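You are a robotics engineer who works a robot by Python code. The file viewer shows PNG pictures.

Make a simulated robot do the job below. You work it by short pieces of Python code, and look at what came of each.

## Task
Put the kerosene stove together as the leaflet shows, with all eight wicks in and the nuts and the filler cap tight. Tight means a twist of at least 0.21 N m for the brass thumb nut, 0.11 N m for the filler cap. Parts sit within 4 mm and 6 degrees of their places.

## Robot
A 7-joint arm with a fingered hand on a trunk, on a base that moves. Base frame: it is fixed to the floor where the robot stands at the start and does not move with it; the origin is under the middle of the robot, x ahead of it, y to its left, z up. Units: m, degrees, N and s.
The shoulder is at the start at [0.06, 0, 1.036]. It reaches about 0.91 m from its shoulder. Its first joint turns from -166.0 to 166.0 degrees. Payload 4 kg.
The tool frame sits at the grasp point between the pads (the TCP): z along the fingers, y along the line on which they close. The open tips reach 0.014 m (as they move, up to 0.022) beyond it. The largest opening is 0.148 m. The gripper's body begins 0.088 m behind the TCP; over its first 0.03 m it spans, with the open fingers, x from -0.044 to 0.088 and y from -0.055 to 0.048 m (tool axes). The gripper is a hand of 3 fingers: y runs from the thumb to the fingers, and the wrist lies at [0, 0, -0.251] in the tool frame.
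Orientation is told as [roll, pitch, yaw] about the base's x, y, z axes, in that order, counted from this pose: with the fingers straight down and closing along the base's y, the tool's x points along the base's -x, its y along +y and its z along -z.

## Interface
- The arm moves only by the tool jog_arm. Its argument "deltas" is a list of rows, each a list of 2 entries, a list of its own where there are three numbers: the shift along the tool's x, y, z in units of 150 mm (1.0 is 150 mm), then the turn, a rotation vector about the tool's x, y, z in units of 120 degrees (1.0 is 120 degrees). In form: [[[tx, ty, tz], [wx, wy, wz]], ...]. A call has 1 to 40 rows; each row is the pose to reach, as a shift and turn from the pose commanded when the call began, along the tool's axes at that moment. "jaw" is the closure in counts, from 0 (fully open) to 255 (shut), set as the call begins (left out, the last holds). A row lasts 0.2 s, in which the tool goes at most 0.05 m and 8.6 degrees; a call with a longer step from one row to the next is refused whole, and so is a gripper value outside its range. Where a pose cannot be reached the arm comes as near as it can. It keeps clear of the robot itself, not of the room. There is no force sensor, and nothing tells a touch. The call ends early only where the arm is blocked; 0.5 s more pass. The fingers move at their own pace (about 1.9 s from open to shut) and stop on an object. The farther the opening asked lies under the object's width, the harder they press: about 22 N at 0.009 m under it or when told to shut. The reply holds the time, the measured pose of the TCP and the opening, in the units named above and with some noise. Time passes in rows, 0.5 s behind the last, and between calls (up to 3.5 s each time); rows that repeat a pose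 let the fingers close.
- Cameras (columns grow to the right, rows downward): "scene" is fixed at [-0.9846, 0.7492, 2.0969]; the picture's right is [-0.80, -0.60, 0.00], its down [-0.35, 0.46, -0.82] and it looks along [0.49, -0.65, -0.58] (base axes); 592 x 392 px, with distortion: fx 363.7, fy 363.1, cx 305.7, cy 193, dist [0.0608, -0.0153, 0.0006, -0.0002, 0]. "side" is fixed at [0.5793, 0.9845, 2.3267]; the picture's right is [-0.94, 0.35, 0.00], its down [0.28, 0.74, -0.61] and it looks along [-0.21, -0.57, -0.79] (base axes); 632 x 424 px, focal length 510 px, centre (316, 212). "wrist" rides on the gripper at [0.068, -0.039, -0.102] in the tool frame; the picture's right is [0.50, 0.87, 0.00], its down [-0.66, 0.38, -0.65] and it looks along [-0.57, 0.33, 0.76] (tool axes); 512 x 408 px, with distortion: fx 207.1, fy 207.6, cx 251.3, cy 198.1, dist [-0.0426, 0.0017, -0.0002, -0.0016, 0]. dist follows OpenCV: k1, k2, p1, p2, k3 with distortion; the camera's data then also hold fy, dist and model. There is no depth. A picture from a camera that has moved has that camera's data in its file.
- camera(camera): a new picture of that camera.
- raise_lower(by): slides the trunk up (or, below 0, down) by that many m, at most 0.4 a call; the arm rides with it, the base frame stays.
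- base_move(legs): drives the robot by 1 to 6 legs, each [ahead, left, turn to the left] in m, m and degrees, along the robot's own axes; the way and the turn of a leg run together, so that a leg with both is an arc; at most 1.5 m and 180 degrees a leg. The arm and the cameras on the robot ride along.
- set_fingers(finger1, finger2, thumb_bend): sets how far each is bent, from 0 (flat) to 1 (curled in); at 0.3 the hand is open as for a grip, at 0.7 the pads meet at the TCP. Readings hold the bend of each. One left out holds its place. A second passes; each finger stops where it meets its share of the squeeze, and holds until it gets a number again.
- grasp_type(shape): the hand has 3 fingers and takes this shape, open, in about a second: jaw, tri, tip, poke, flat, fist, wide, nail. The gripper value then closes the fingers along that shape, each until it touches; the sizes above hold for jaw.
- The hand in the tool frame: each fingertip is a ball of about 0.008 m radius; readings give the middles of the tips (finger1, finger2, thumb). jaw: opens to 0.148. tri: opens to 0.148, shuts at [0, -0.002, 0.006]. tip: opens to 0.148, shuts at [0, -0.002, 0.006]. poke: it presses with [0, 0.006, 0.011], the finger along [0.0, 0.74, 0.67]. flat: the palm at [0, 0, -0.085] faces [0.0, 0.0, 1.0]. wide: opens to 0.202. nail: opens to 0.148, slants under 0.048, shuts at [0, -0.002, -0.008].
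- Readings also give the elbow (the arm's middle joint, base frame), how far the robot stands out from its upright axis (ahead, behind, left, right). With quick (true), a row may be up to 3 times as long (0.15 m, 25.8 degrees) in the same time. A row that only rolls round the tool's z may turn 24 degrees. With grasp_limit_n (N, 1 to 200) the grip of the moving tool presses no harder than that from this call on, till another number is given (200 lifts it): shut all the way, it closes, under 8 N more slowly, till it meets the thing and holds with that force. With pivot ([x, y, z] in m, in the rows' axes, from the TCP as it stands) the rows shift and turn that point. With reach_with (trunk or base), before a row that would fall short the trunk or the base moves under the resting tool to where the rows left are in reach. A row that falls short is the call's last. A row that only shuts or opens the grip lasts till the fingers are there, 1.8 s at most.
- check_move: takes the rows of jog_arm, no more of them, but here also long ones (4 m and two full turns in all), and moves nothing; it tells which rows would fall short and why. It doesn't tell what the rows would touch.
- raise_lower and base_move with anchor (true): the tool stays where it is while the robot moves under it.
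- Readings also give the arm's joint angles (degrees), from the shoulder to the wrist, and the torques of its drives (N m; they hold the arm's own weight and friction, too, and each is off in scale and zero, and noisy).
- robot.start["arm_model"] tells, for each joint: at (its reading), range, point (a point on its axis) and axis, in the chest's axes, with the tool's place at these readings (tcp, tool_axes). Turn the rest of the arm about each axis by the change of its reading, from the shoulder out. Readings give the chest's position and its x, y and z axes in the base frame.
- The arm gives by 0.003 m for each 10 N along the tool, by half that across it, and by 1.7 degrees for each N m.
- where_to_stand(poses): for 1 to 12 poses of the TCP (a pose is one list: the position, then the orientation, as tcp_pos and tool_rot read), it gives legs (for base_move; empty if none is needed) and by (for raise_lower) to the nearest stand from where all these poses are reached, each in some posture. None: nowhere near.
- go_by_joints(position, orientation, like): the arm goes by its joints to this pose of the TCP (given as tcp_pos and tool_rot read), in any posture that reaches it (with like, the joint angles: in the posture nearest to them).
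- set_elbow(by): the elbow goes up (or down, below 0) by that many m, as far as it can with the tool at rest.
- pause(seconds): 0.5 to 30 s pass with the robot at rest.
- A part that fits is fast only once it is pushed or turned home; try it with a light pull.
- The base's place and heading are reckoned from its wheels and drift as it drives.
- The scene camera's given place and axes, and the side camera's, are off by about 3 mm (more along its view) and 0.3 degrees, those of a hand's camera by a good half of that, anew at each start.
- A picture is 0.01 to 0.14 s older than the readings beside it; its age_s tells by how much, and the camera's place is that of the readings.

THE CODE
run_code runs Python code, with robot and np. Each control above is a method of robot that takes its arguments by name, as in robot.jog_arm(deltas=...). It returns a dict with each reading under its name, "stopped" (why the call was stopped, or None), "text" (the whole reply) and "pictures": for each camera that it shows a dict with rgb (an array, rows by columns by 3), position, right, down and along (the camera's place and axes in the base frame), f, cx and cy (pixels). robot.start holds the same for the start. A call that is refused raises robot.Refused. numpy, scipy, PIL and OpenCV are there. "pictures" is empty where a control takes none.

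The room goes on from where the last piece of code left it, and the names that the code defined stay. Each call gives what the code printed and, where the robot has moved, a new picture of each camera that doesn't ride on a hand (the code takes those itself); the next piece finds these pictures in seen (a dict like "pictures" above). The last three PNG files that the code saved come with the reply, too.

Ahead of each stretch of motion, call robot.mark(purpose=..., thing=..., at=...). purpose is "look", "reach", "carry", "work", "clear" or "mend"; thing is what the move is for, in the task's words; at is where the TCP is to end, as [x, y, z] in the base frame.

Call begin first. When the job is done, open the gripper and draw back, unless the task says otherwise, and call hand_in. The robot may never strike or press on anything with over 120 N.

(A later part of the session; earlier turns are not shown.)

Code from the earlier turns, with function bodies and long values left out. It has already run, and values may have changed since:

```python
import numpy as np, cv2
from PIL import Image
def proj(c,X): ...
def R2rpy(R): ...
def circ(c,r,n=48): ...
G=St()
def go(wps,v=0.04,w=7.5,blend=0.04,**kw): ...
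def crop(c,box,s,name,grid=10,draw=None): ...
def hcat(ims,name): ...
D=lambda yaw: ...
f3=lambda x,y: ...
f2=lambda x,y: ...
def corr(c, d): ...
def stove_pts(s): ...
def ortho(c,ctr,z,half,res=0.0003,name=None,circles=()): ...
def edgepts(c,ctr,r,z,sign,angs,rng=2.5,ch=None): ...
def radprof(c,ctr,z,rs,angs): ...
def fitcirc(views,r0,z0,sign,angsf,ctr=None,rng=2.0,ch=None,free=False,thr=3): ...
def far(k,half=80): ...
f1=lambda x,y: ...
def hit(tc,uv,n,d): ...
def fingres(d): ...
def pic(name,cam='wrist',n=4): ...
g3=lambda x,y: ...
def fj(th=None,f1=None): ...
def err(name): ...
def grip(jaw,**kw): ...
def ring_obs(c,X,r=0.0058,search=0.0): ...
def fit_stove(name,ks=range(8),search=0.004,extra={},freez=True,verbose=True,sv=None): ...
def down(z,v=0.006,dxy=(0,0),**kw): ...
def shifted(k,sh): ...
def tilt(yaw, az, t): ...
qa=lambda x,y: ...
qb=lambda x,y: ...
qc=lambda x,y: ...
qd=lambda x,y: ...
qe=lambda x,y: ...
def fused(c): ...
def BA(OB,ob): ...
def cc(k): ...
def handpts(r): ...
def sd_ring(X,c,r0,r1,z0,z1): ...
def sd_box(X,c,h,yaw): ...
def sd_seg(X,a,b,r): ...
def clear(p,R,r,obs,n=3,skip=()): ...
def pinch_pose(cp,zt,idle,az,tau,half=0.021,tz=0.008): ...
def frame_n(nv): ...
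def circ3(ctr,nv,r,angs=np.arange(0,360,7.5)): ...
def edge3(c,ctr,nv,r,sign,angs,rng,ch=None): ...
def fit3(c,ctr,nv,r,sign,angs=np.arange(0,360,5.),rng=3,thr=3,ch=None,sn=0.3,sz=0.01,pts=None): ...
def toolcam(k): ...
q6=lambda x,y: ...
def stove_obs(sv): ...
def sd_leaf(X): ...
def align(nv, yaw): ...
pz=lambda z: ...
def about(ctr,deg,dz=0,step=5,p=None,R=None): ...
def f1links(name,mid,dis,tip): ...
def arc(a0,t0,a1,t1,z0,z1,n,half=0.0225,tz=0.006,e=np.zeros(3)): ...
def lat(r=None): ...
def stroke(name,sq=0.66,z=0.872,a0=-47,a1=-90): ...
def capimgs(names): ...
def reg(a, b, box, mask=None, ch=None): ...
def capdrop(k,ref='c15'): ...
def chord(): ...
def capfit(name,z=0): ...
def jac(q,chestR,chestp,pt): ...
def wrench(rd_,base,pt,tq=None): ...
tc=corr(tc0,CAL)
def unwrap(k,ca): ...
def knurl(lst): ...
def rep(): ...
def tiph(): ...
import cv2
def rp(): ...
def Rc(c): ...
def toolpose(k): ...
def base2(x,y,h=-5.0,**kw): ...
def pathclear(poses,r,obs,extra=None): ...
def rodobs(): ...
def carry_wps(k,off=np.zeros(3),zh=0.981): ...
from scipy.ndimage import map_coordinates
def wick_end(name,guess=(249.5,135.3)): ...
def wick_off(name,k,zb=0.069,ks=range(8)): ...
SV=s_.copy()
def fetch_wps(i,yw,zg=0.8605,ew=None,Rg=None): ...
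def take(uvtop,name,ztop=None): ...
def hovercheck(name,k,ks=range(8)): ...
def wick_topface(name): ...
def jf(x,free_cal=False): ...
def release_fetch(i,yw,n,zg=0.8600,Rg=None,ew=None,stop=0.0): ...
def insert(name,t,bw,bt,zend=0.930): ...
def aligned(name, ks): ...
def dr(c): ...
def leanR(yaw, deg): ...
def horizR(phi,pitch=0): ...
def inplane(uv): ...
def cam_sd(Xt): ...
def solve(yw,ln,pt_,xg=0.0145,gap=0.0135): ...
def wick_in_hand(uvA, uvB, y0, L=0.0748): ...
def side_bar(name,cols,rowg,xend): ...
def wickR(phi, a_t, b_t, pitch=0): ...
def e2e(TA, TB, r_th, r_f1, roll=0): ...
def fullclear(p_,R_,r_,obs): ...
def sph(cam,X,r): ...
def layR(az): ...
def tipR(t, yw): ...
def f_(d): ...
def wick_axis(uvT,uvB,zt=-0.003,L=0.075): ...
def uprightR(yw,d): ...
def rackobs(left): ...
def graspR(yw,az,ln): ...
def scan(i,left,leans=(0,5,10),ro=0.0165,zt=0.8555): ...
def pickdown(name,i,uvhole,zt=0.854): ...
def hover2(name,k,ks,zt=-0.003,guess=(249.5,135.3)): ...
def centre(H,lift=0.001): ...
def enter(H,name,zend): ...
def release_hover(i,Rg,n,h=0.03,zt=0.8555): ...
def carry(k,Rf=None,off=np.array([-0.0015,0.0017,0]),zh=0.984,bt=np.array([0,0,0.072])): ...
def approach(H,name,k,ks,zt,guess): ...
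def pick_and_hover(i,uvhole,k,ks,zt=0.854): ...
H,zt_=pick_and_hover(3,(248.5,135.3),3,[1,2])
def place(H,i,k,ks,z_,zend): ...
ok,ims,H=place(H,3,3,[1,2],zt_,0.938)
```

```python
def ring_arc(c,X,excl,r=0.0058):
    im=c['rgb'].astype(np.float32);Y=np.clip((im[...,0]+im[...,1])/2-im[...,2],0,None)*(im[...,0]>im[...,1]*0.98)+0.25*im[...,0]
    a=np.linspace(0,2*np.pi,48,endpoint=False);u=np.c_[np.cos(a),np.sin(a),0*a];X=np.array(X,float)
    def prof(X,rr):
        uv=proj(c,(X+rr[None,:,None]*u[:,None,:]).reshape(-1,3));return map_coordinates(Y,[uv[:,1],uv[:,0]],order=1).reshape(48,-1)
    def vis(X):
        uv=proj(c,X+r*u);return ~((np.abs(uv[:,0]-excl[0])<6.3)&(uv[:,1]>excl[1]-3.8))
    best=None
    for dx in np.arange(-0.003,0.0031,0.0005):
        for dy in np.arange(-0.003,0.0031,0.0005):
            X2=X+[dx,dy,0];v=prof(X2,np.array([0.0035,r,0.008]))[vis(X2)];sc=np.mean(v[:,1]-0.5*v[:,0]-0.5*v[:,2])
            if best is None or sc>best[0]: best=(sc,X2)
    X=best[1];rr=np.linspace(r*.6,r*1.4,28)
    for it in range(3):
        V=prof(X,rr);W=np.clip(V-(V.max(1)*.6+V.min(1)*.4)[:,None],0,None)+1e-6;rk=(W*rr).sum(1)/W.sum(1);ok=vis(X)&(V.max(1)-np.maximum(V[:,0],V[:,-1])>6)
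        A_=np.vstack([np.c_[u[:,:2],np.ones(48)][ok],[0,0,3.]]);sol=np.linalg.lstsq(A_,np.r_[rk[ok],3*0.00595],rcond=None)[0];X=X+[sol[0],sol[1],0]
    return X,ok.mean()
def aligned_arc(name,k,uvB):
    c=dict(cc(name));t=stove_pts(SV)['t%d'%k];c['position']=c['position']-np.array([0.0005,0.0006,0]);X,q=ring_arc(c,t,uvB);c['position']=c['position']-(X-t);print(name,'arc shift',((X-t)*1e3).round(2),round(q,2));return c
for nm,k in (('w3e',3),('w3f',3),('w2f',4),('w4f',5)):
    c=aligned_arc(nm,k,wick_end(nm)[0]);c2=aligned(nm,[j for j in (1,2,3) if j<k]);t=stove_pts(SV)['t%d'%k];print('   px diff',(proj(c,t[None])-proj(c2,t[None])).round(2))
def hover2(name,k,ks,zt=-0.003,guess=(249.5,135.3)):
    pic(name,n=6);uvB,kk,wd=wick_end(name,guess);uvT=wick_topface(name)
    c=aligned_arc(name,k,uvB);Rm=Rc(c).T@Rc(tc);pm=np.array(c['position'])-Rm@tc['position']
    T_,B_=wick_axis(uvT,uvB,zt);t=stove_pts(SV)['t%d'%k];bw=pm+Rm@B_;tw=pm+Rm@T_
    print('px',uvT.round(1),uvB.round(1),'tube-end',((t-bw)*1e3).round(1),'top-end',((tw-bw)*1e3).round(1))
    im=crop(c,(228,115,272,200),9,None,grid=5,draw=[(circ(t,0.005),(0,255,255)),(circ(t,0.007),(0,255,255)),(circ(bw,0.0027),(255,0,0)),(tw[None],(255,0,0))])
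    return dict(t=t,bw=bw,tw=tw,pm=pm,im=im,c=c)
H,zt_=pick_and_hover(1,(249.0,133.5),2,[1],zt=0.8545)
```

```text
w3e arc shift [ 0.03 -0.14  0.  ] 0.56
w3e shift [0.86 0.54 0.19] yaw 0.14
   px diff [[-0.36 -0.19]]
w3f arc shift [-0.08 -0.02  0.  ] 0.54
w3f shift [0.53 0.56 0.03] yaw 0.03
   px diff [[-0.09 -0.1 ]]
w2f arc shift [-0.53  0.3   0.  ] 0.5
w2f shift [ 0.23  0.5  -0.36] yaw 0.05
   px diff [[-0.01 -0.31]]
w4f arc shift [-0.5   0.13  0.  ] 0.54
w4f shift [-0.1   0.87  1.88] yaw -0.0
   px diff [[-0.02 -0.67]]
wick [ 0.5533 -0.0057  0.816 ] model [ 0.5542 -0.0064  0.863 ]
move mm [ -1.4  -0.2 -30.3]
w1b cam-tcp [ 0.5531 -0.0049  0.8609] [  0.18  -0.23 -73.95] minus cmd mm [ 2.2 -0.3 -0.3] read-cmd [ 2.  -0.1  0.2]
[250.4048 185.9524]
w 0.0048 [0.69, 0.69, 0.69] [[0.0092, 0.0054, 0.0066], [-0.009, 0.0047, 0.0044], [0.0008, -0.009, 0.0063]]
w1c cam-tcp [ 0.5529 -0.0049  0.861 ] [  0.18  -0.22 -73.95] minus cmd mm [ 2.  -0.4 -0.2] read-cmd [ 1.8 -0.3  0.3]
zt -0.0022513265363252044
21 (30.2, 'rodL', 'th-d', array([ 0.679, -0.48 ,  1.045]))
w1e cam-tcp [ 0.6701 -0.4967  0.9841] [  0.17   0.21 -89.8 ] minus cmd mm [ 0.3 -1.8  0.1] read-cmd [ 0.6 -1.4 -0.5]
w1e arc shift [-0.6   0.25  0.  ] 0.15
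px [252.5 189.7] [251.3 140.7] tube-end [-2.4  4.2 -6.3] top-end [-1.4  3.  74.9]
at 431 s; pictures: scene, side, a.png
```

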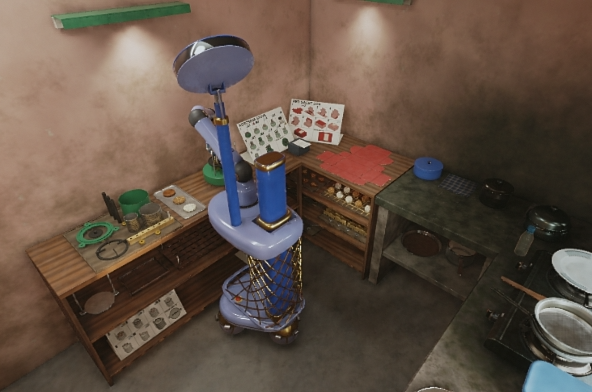

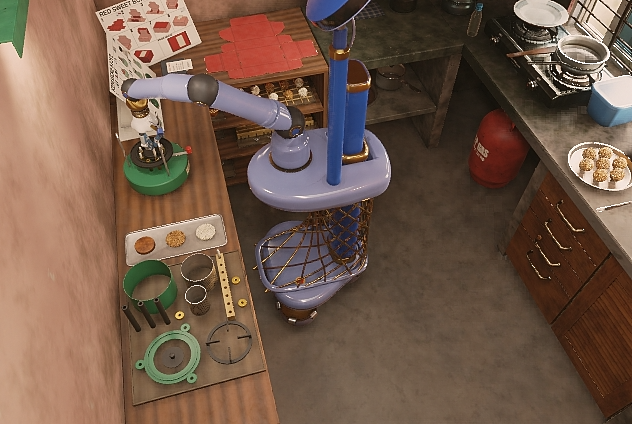

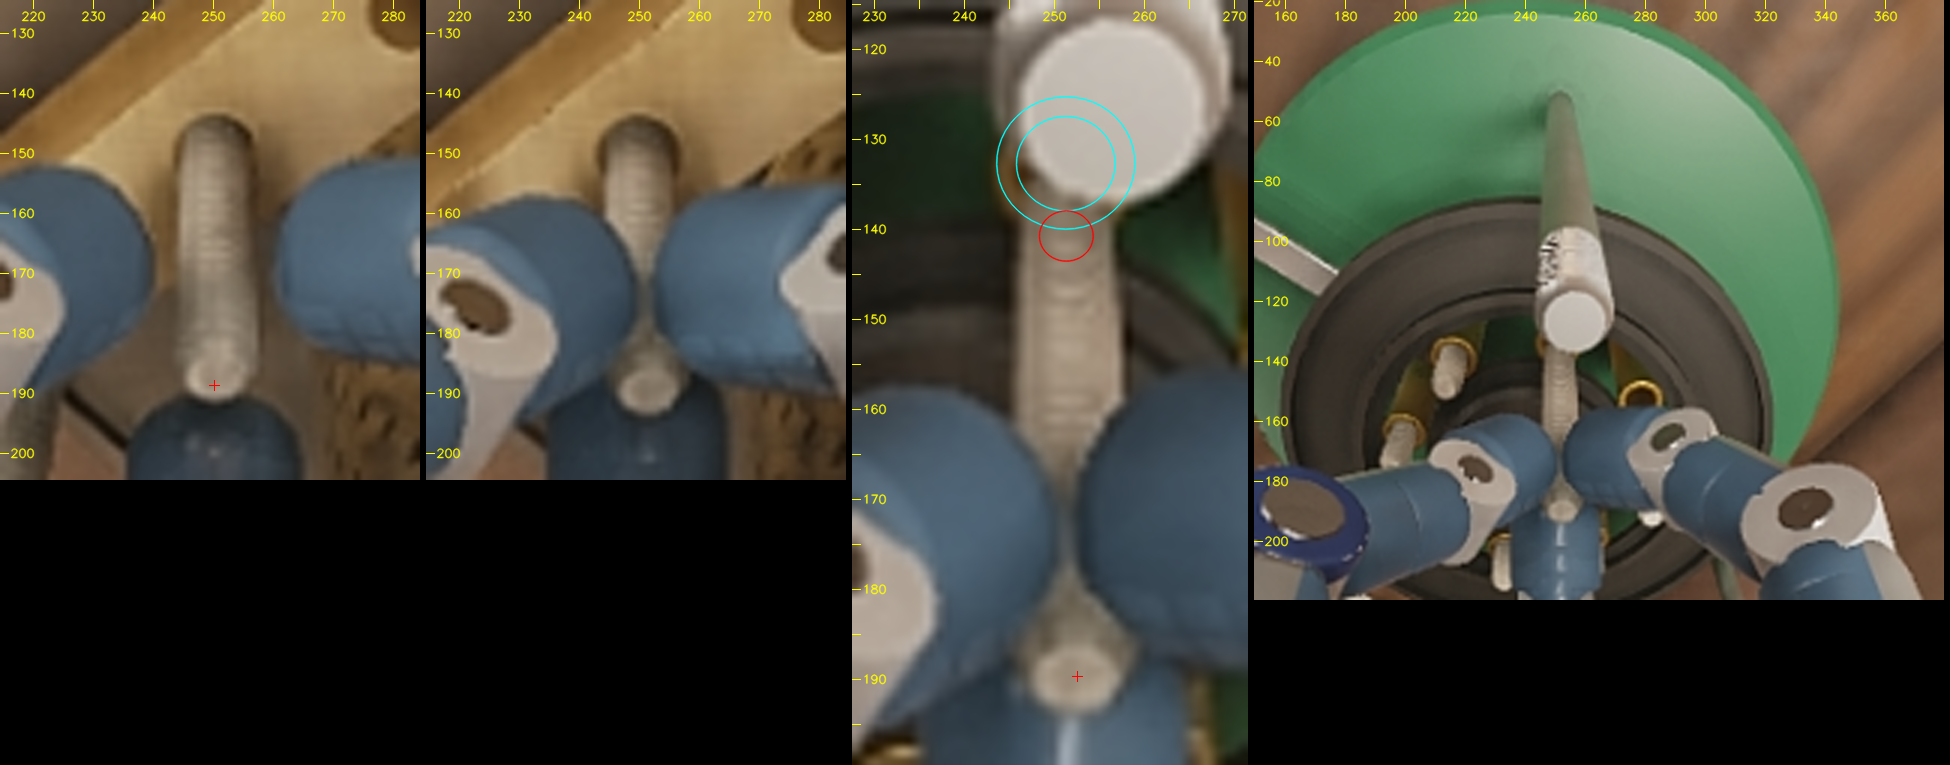

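```python
go([(G.p+[0.0003,0.0012,0],D(-105))],v=0.003,w=7.5)
H=hover2('w1e',2,[1],zt=zt_);Image.fromarray(H['im']).save('a.png')
print(fullclear(np.r_[H['pm'][:2],0.942],G.R,0.017,rodobs()))
```

```text
w1e cam-tcp [ 0.671 -0.495  0.983] [   0.09    0.15 -105.  ] minus cmd mm [ 0.9 -1.3 -1. ] read-cmd [ 1.4 -0.3 -0.9]
w1e arc shift [-0.47  0.17  0.  ] 0.56
px [252.9 189.2] [251.2 136.3] tube-end [-0.9 -1.1 -5.5] top-end [ 0.8 -0.3 75. ]
([(9.4, 'rodL', 'body'), (72.4, 'rodB', 'body'), (80.0, 'rodR', 'f2-p')], np.float64(5.9))
at 432 s; pictures: scene, side, a.png
```

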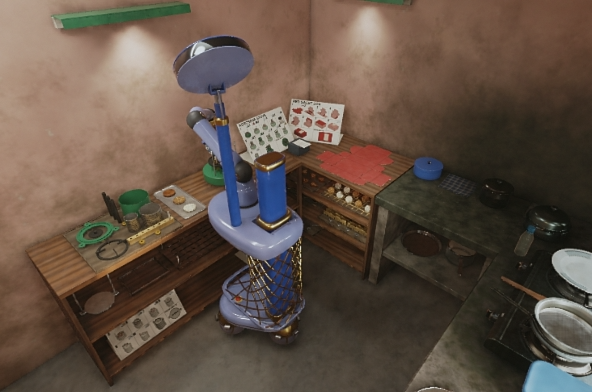

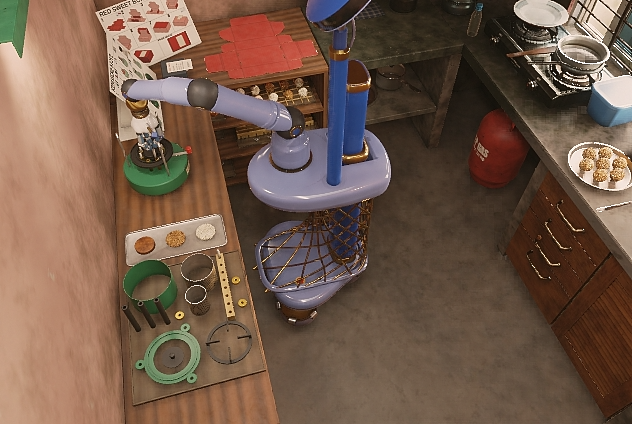

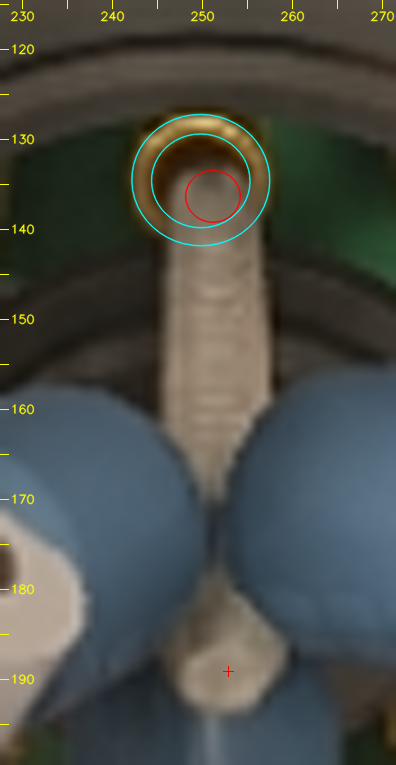

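```python
ok,ims,H=place(H,1,2,[1],zt_,0.943)
if ok: ims.append(release_hover(0,D(-60),8,h=0.03)[:765,120:840])
hcat(ims,'a.png')
```

```text
tilt 0.7 move [-0.9 -1.1 -2. ]
w1f cam-tcp [ 0.6712 -0.4952  0.9817] [   0.1     0.18 -104.92] minus cmd mm [ 2.  -0.3 -0.4] read-cmd [ 1.3 -2.2 -0.4]
w1f arc shift [-0.33  0.25  0.  ] 0.52
px [253.1 189. ] [251.2 136.4] tube-end [-0.4  0.6 -4.1] top-end [ 0.8 -0.1 75. ]
w1g cam-tcp [ 0.6693 -0.4956  0.9704] [   0.16    0.09 -104.91] minus cmd mm [ 0.4 -1.2 -0.6] read-cmd [ 1.2 -0.7  0. ]
top moved px [-0.2  0.2]
w1h cam-tcp [ 0.6703 -0.4959  0.9441] [   0.05    0.16 -104.87] minus cmd mm [ 1.4 -1.5  1.1] read-cmd [ 0.4 -1.1  0.8]
top moved px [0.  0.2]
18 (14.7, 'rodL', 'body', array([ 0.669, -0.494,  0.952]))
w0a cam-tcp [ 0.5505 -0.0364  0.8908] [  0.08  -0.28 -60.31] minus cmd mm [ 0.7 -1.  -0.7] read-cmd [ 2.8 -0.9 -0.3]
[ 0.0017 -0.001  -0.0005]
at 441 s; pictures: scene, side, a.png
```

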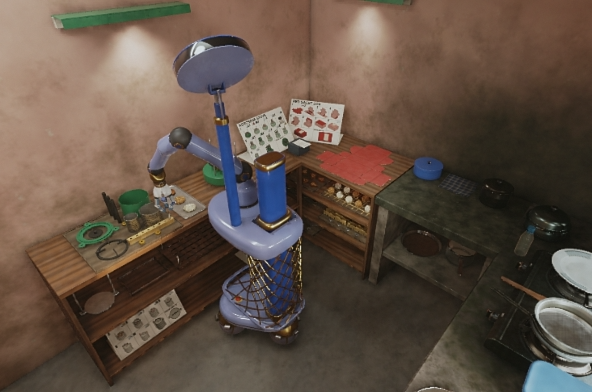

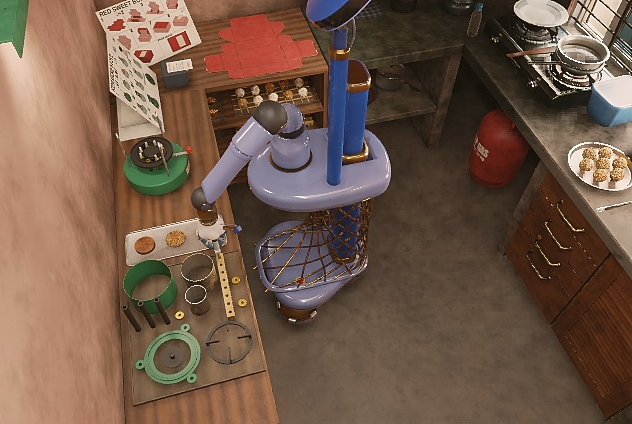

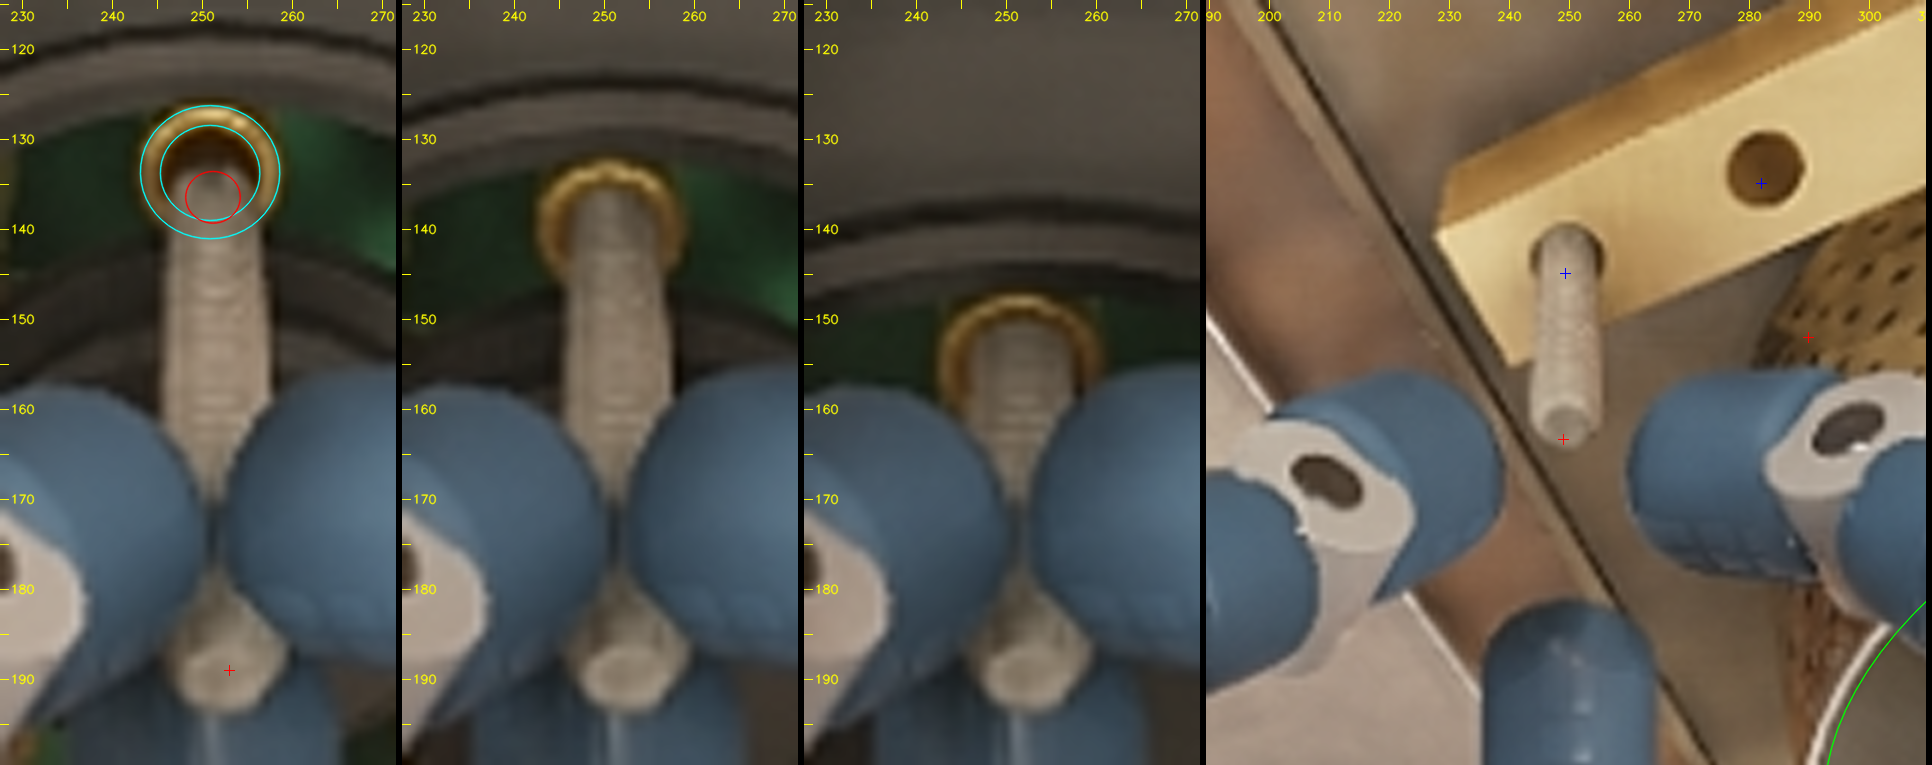

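```python
import inspect
print(G.p, R2rpy(G.R))
```

```text
[ 0.5498 -0.0354  0.8915] [  0.   0. -60.]
at 441 s; pictures: none, as the robot has not moved
```

```python
H,zt_=pick_and_hover(0,(249.7,132.8),1,[1])
```

```text
wick [ 0.5501 -0.0363  0.816 ] model [ 0.5517 -0.0375  0.863 ]
move mm [ -1.5   0.1 -31. ]
w0b cam-tcp [ 0.5497 -0.0367  0.8601] [ -0.03  -0.25 -60.27] minus cmd mm [ 1.3 -1.4 -0.4] read-cmd [ 2.9 -0.3  0.1]
[250.6087 184.7826]
w 0.007 [0.69, 0.69, 0.68] [[0.0102, 0.005, 0.0045], [-0.0091, 0.0047, 0.0045], [-0.0002, -0.0099, 0.0043]]
w0c cam-tcp [ 0.5495 -0.0367  0.8602] [ -0.01  -0.22 -60.29] minus cmd mm [ 1.2 -1.4 -0.3] read-cmd [ 2.8 -0.3  0.3]
zt -0.0029796952170462188
20 (36.7, 'rodL', 'th-p', array([ 0.703, -0.499,  0.984]))
w0e cam-tcp [ 0.7027 -0.4995  0.9845] [  0.17  -0.15 -89.79] minus cmd mm [ 0.1 -1.   0.5] read-cmd [ 0.6 -0.8 -1.1]
w0e arc shift [-1.75  0.31  0.  ] 0.67
px [254.2 190.3] [252.9 137. ] tube-end [-2.6 -0.  -6.9] top-end [ 0.2 -0.  75. ]
at 448 s; pictures: scene, side, a.png
```

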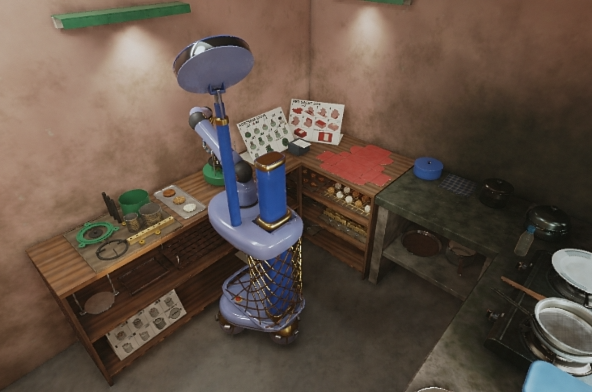

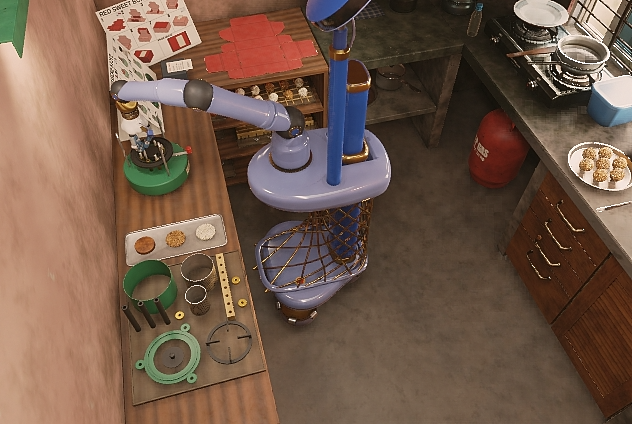

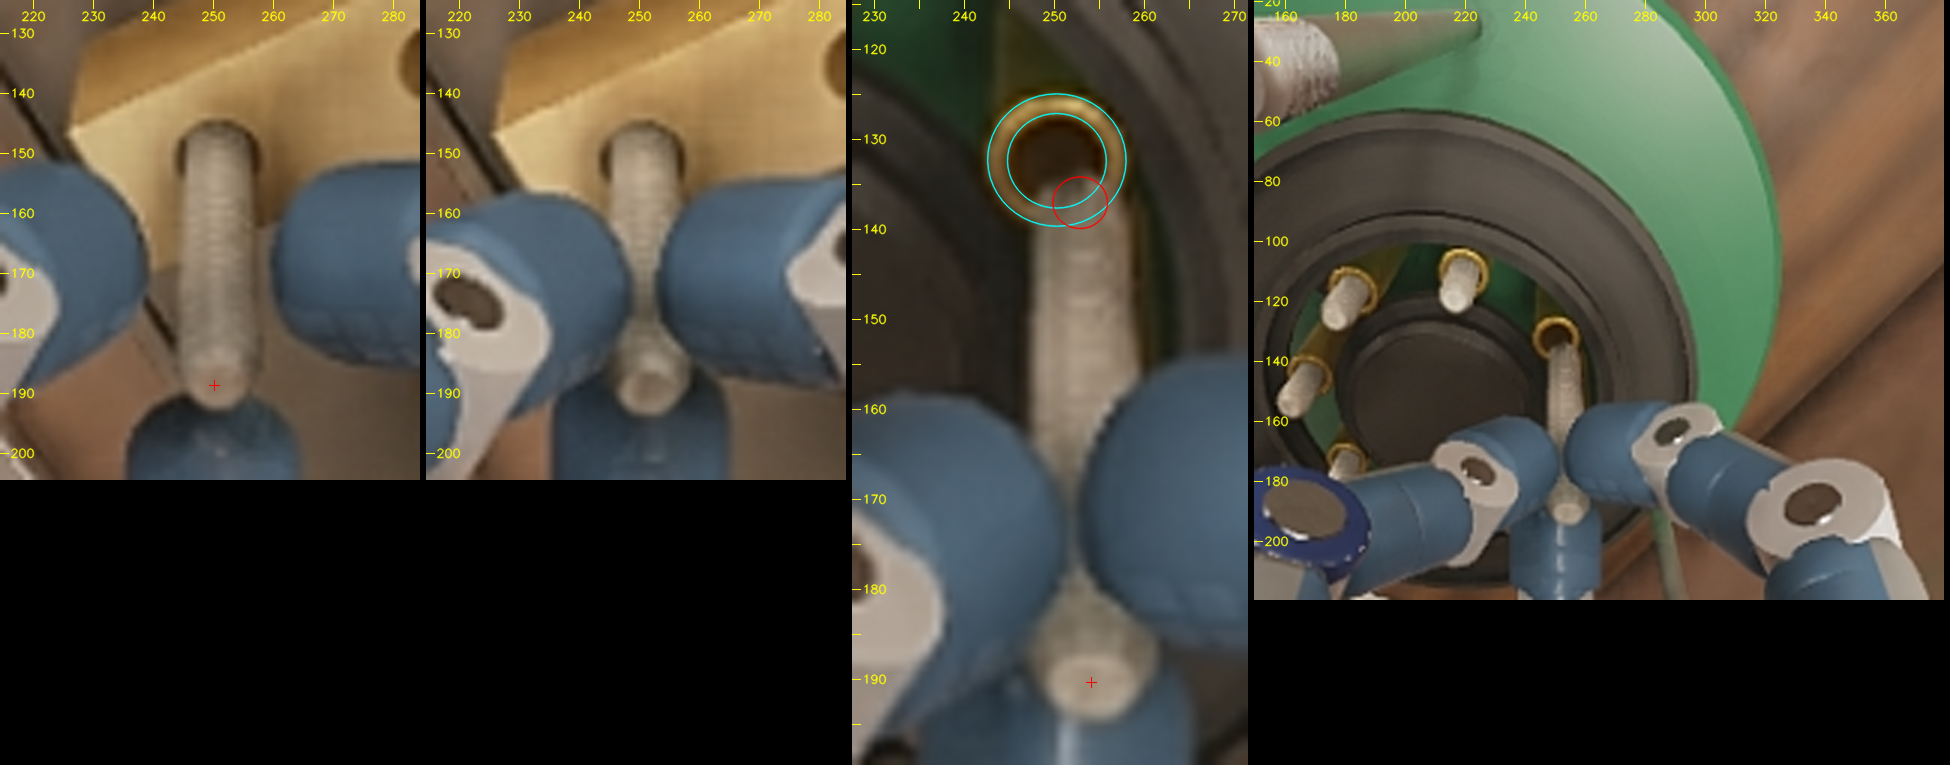

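```python
ok,ims,H=place(H,0,1,[1],zt_,0.938);print(ok);hcat(ims,'a.png')
```

```text
tilt 0.2 move [-2.6 -0.  -3.4]
w0f cam-tcp [ 0.7011 -0.5002  0.9814] [  0.29  -0.22 -89.82] minus cmd mm [ 1.2 -1.6  0.7] read-cmd [2.7 0.1 0.6]
w0f arc shift [ 0.36 -0.4   0.  ] 0.5
px [254.8 190.3] [252.4 137.3] tube-end [ 0.5 -0.4 -4.5] top-end [ 0.6  0.7 75. ]
w0g cam-tcp [ 0.6998 -0.4995  0.9696] [  0.14  -0.22 -89.87] minus cmd mm [-0.4 -0.6  0.5] read-cmd [2.3 0.1 0.7]
top moved px [-0.2  0.2]
w0h cam-tcp [ 0.7005 -0.4994  0.9373] [  0.09  -0.18 -89.88] minus cmd mm [ 0.2 -0.6 -0.7] read-cmd [ 2.7 -0.7 -0.4]
top moved px [-0.6  0.5]
True
at 451 s; pictures: scene, side, a.png
```

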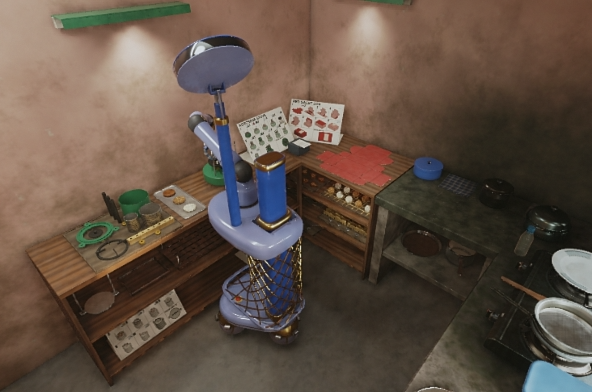

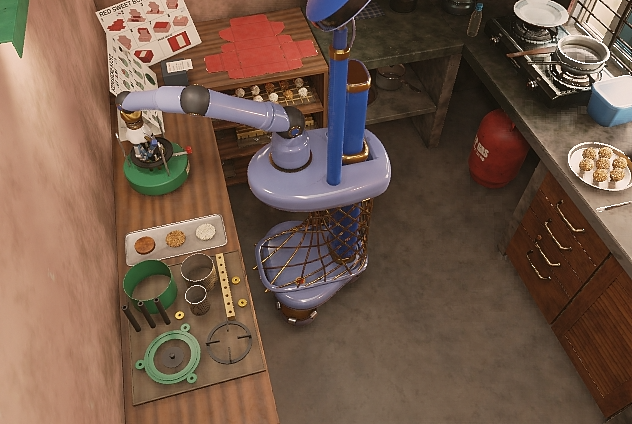

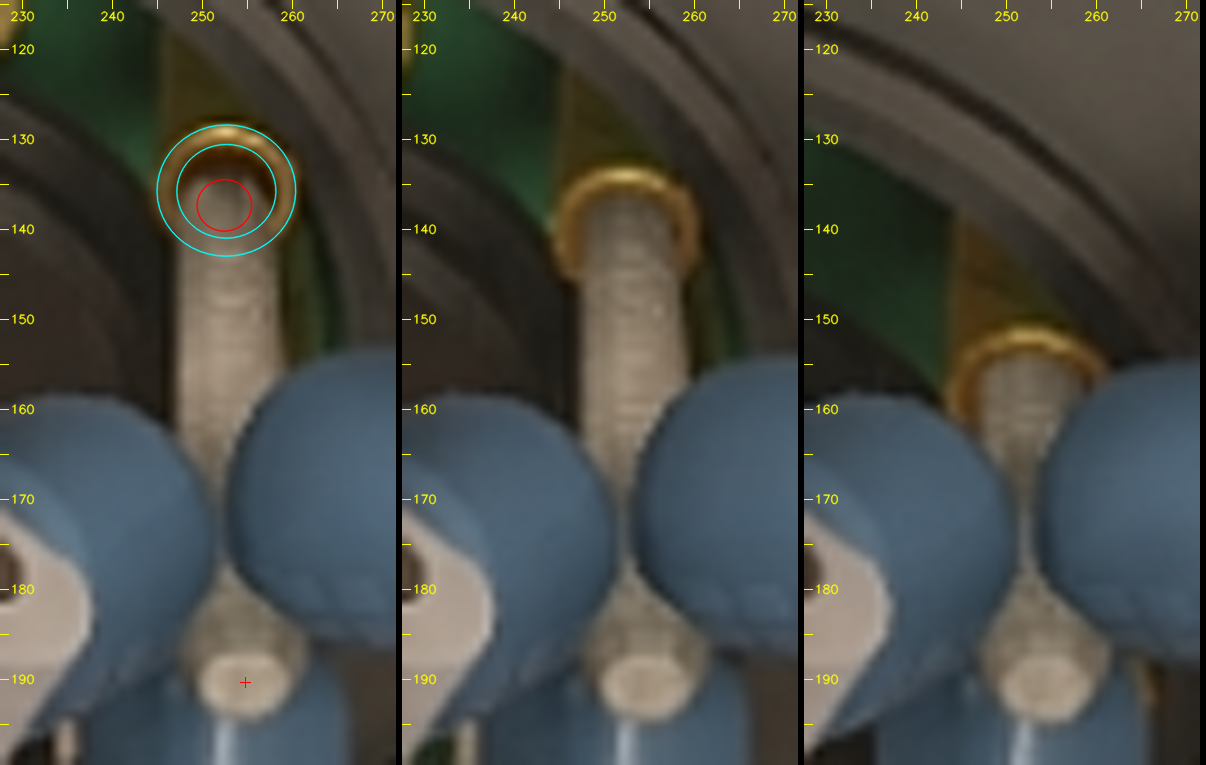

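```python
c=G.pics['leaf1'];print(c['rgb'].shape)
Image.fromarray(cv2.resize(c['rgb'],None,fx=3,fy=3,interpolation=cv2.INTER_CUBIC)).save('a.png')
hcat([cv2.resize(G.pics[k]['rgb'],None,fx=1.9,fy=1.9,interpolation=cv2.INTER_CUBIC) for k in ('w7a','w4a')],'b.png')
hcat([cv2.resize(G.pics[k]['rgb'],None,fx=1.9,fy=1.9,interpolation=cv2.INTER_CUBIC) for k in ('w2a','w0a')],'c.png')
```

```text
(408, 512, 3)
at 451 s; pictures: a.png, b.png, c.png
```

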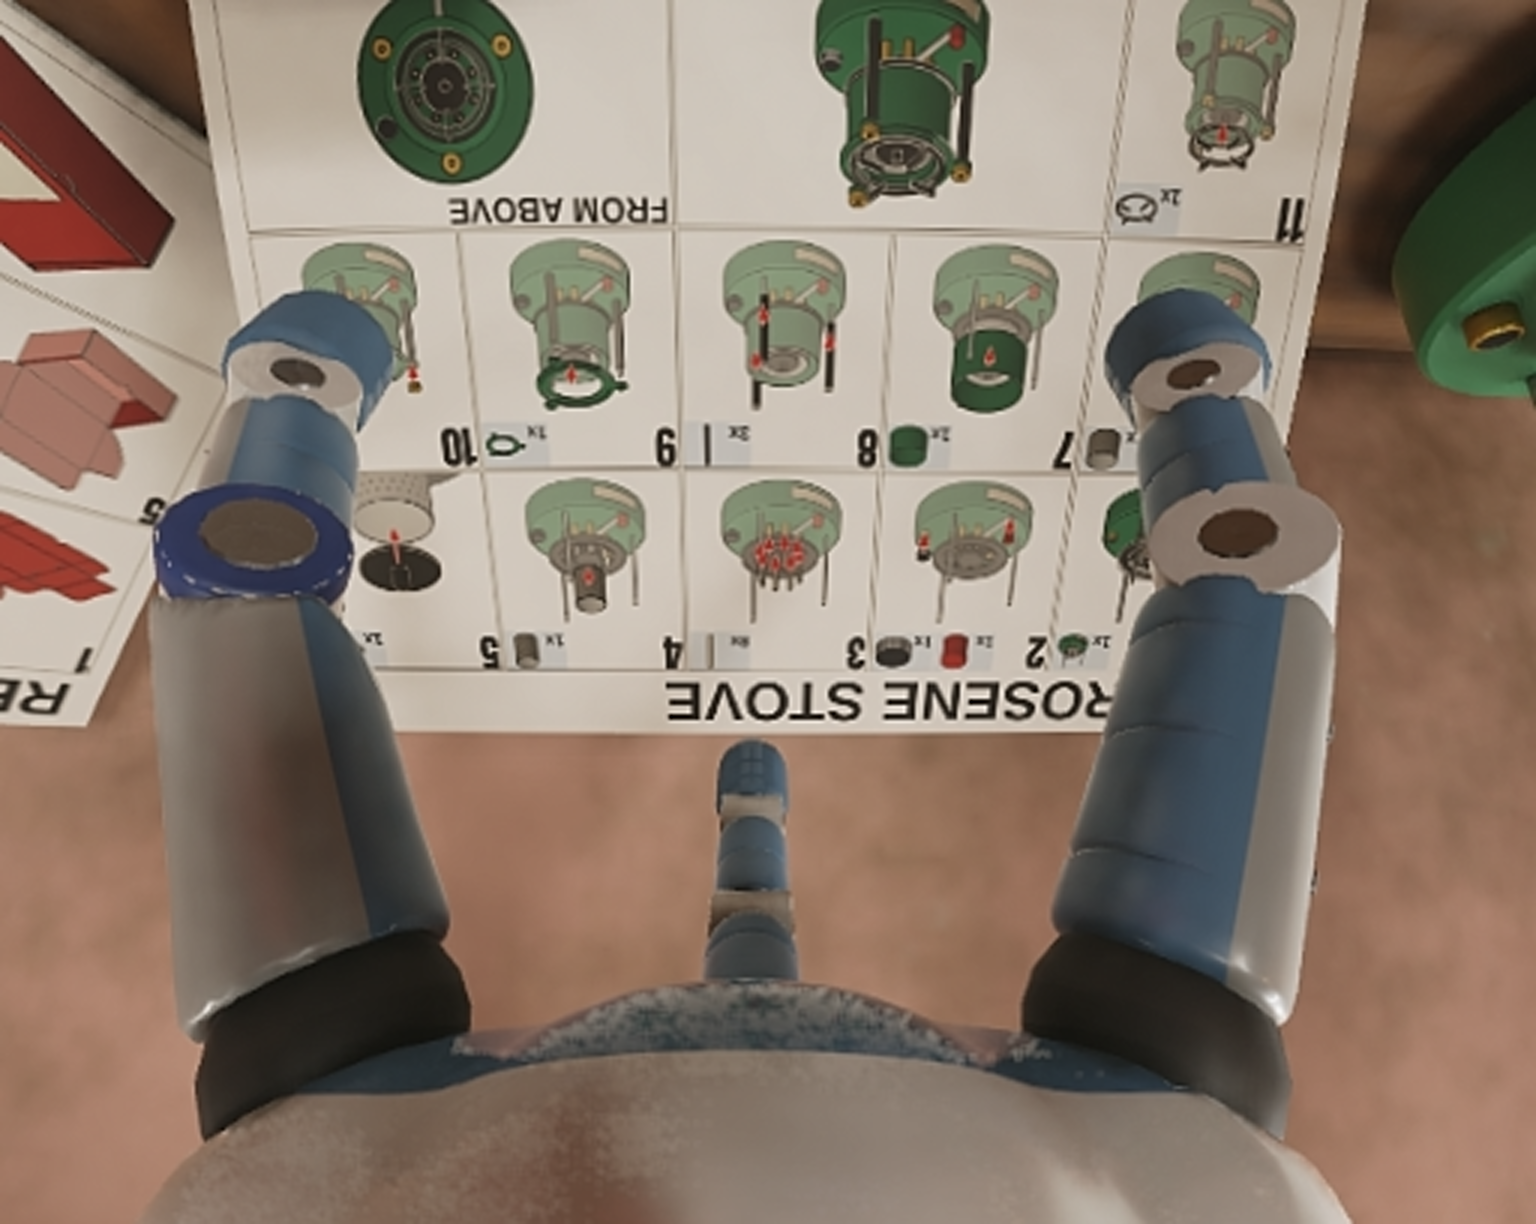

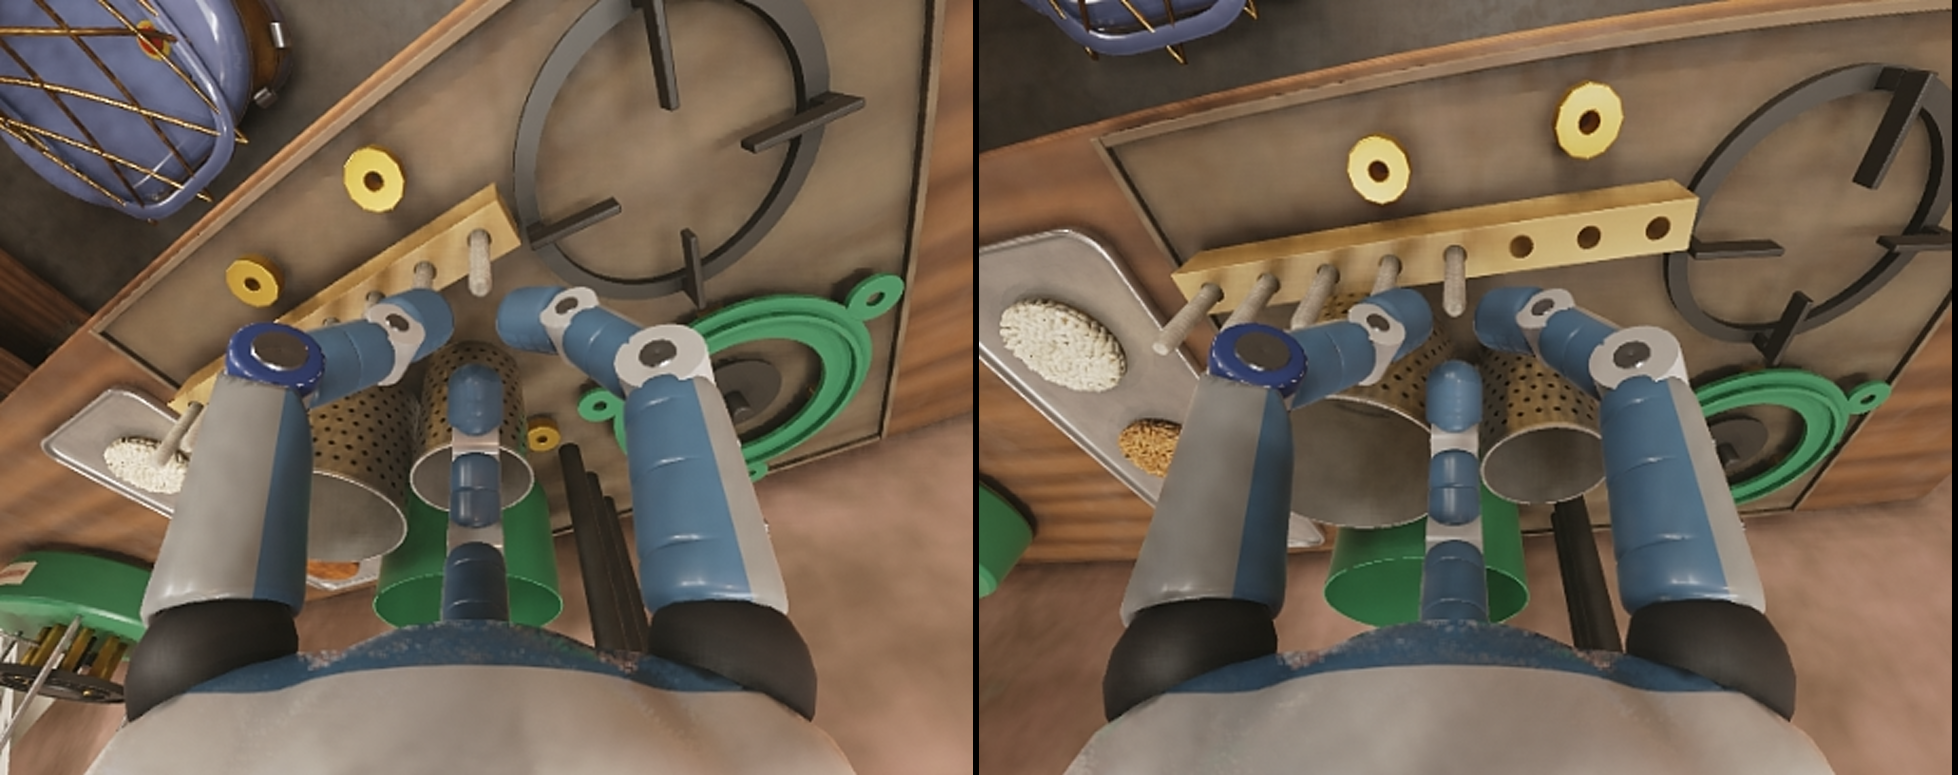

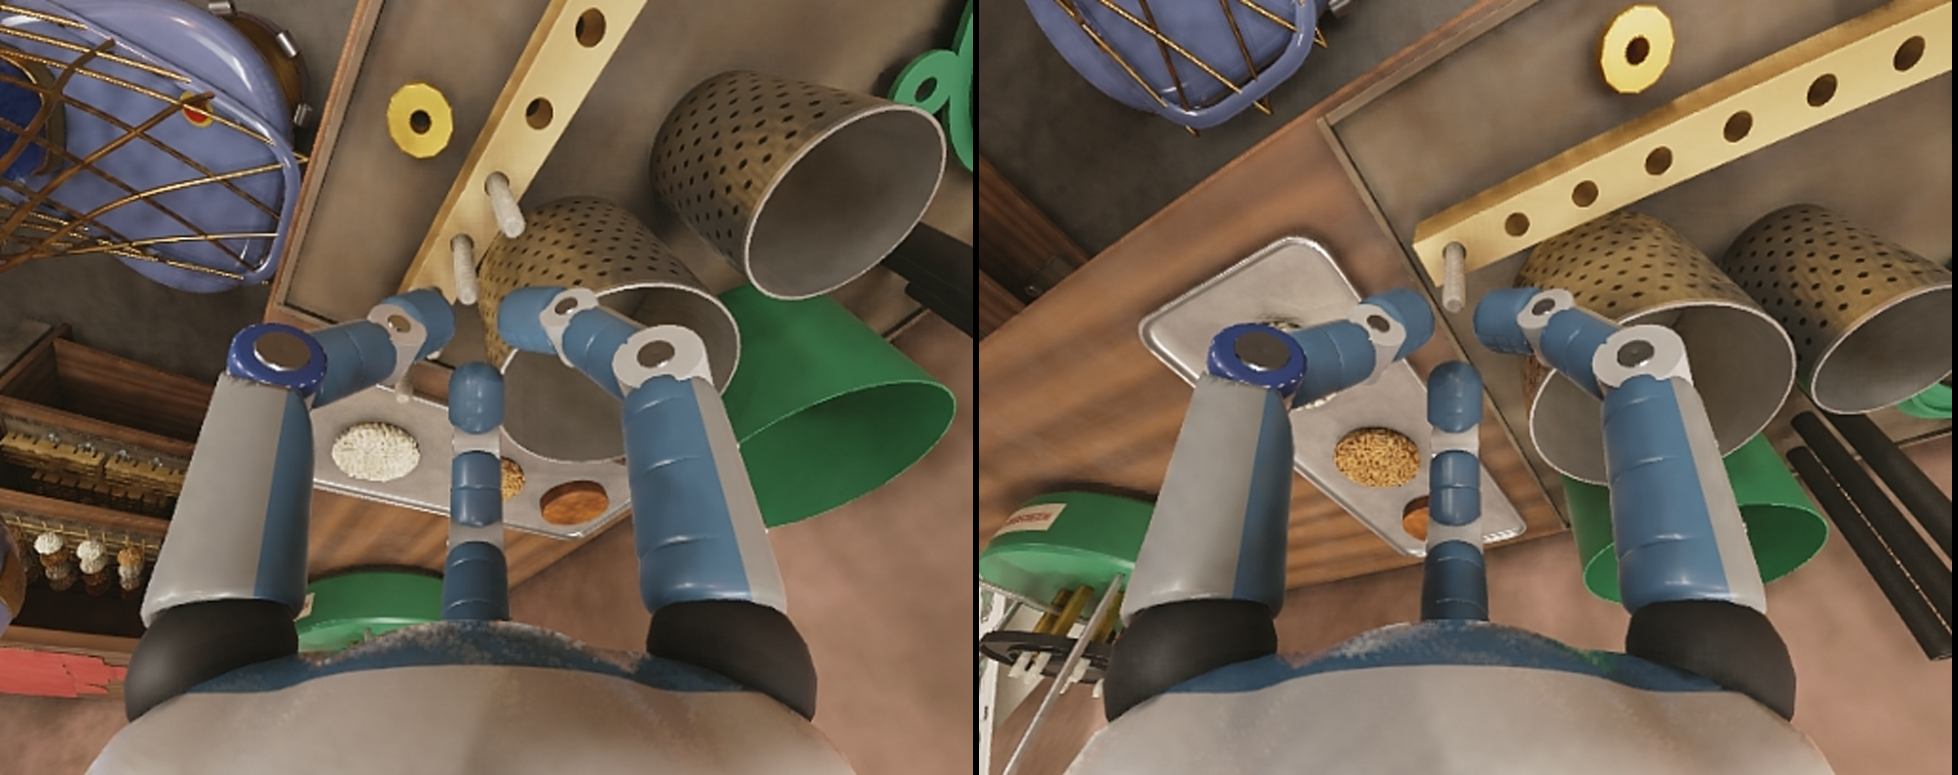

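```python
c=G.pics['leaf1'];im=c['rgb'][::-1,::-1]
a=cv2.resize(im[170:408,60:420],None,fx=5,fy=5,interpolation=cv2.INTER_CUBIC);Image.fromarray(a).save('a.png')
for k in ('sideW','sideW6'):
    print(k,G.pics[k]['rgb'].shape)
s=pic('sideX','side',n=8)
Image.fromarray(cv2.resize(s['rgb'][230:415,110:280],None,fx=7,fy=7,interpolation=cv2.INTER_CUBIC)).save('b.png')
```

```text
sideW (424, 632, 3)
sideW6 (424, 632, 3)
at 451 s; pictures: a.png, b.png
```

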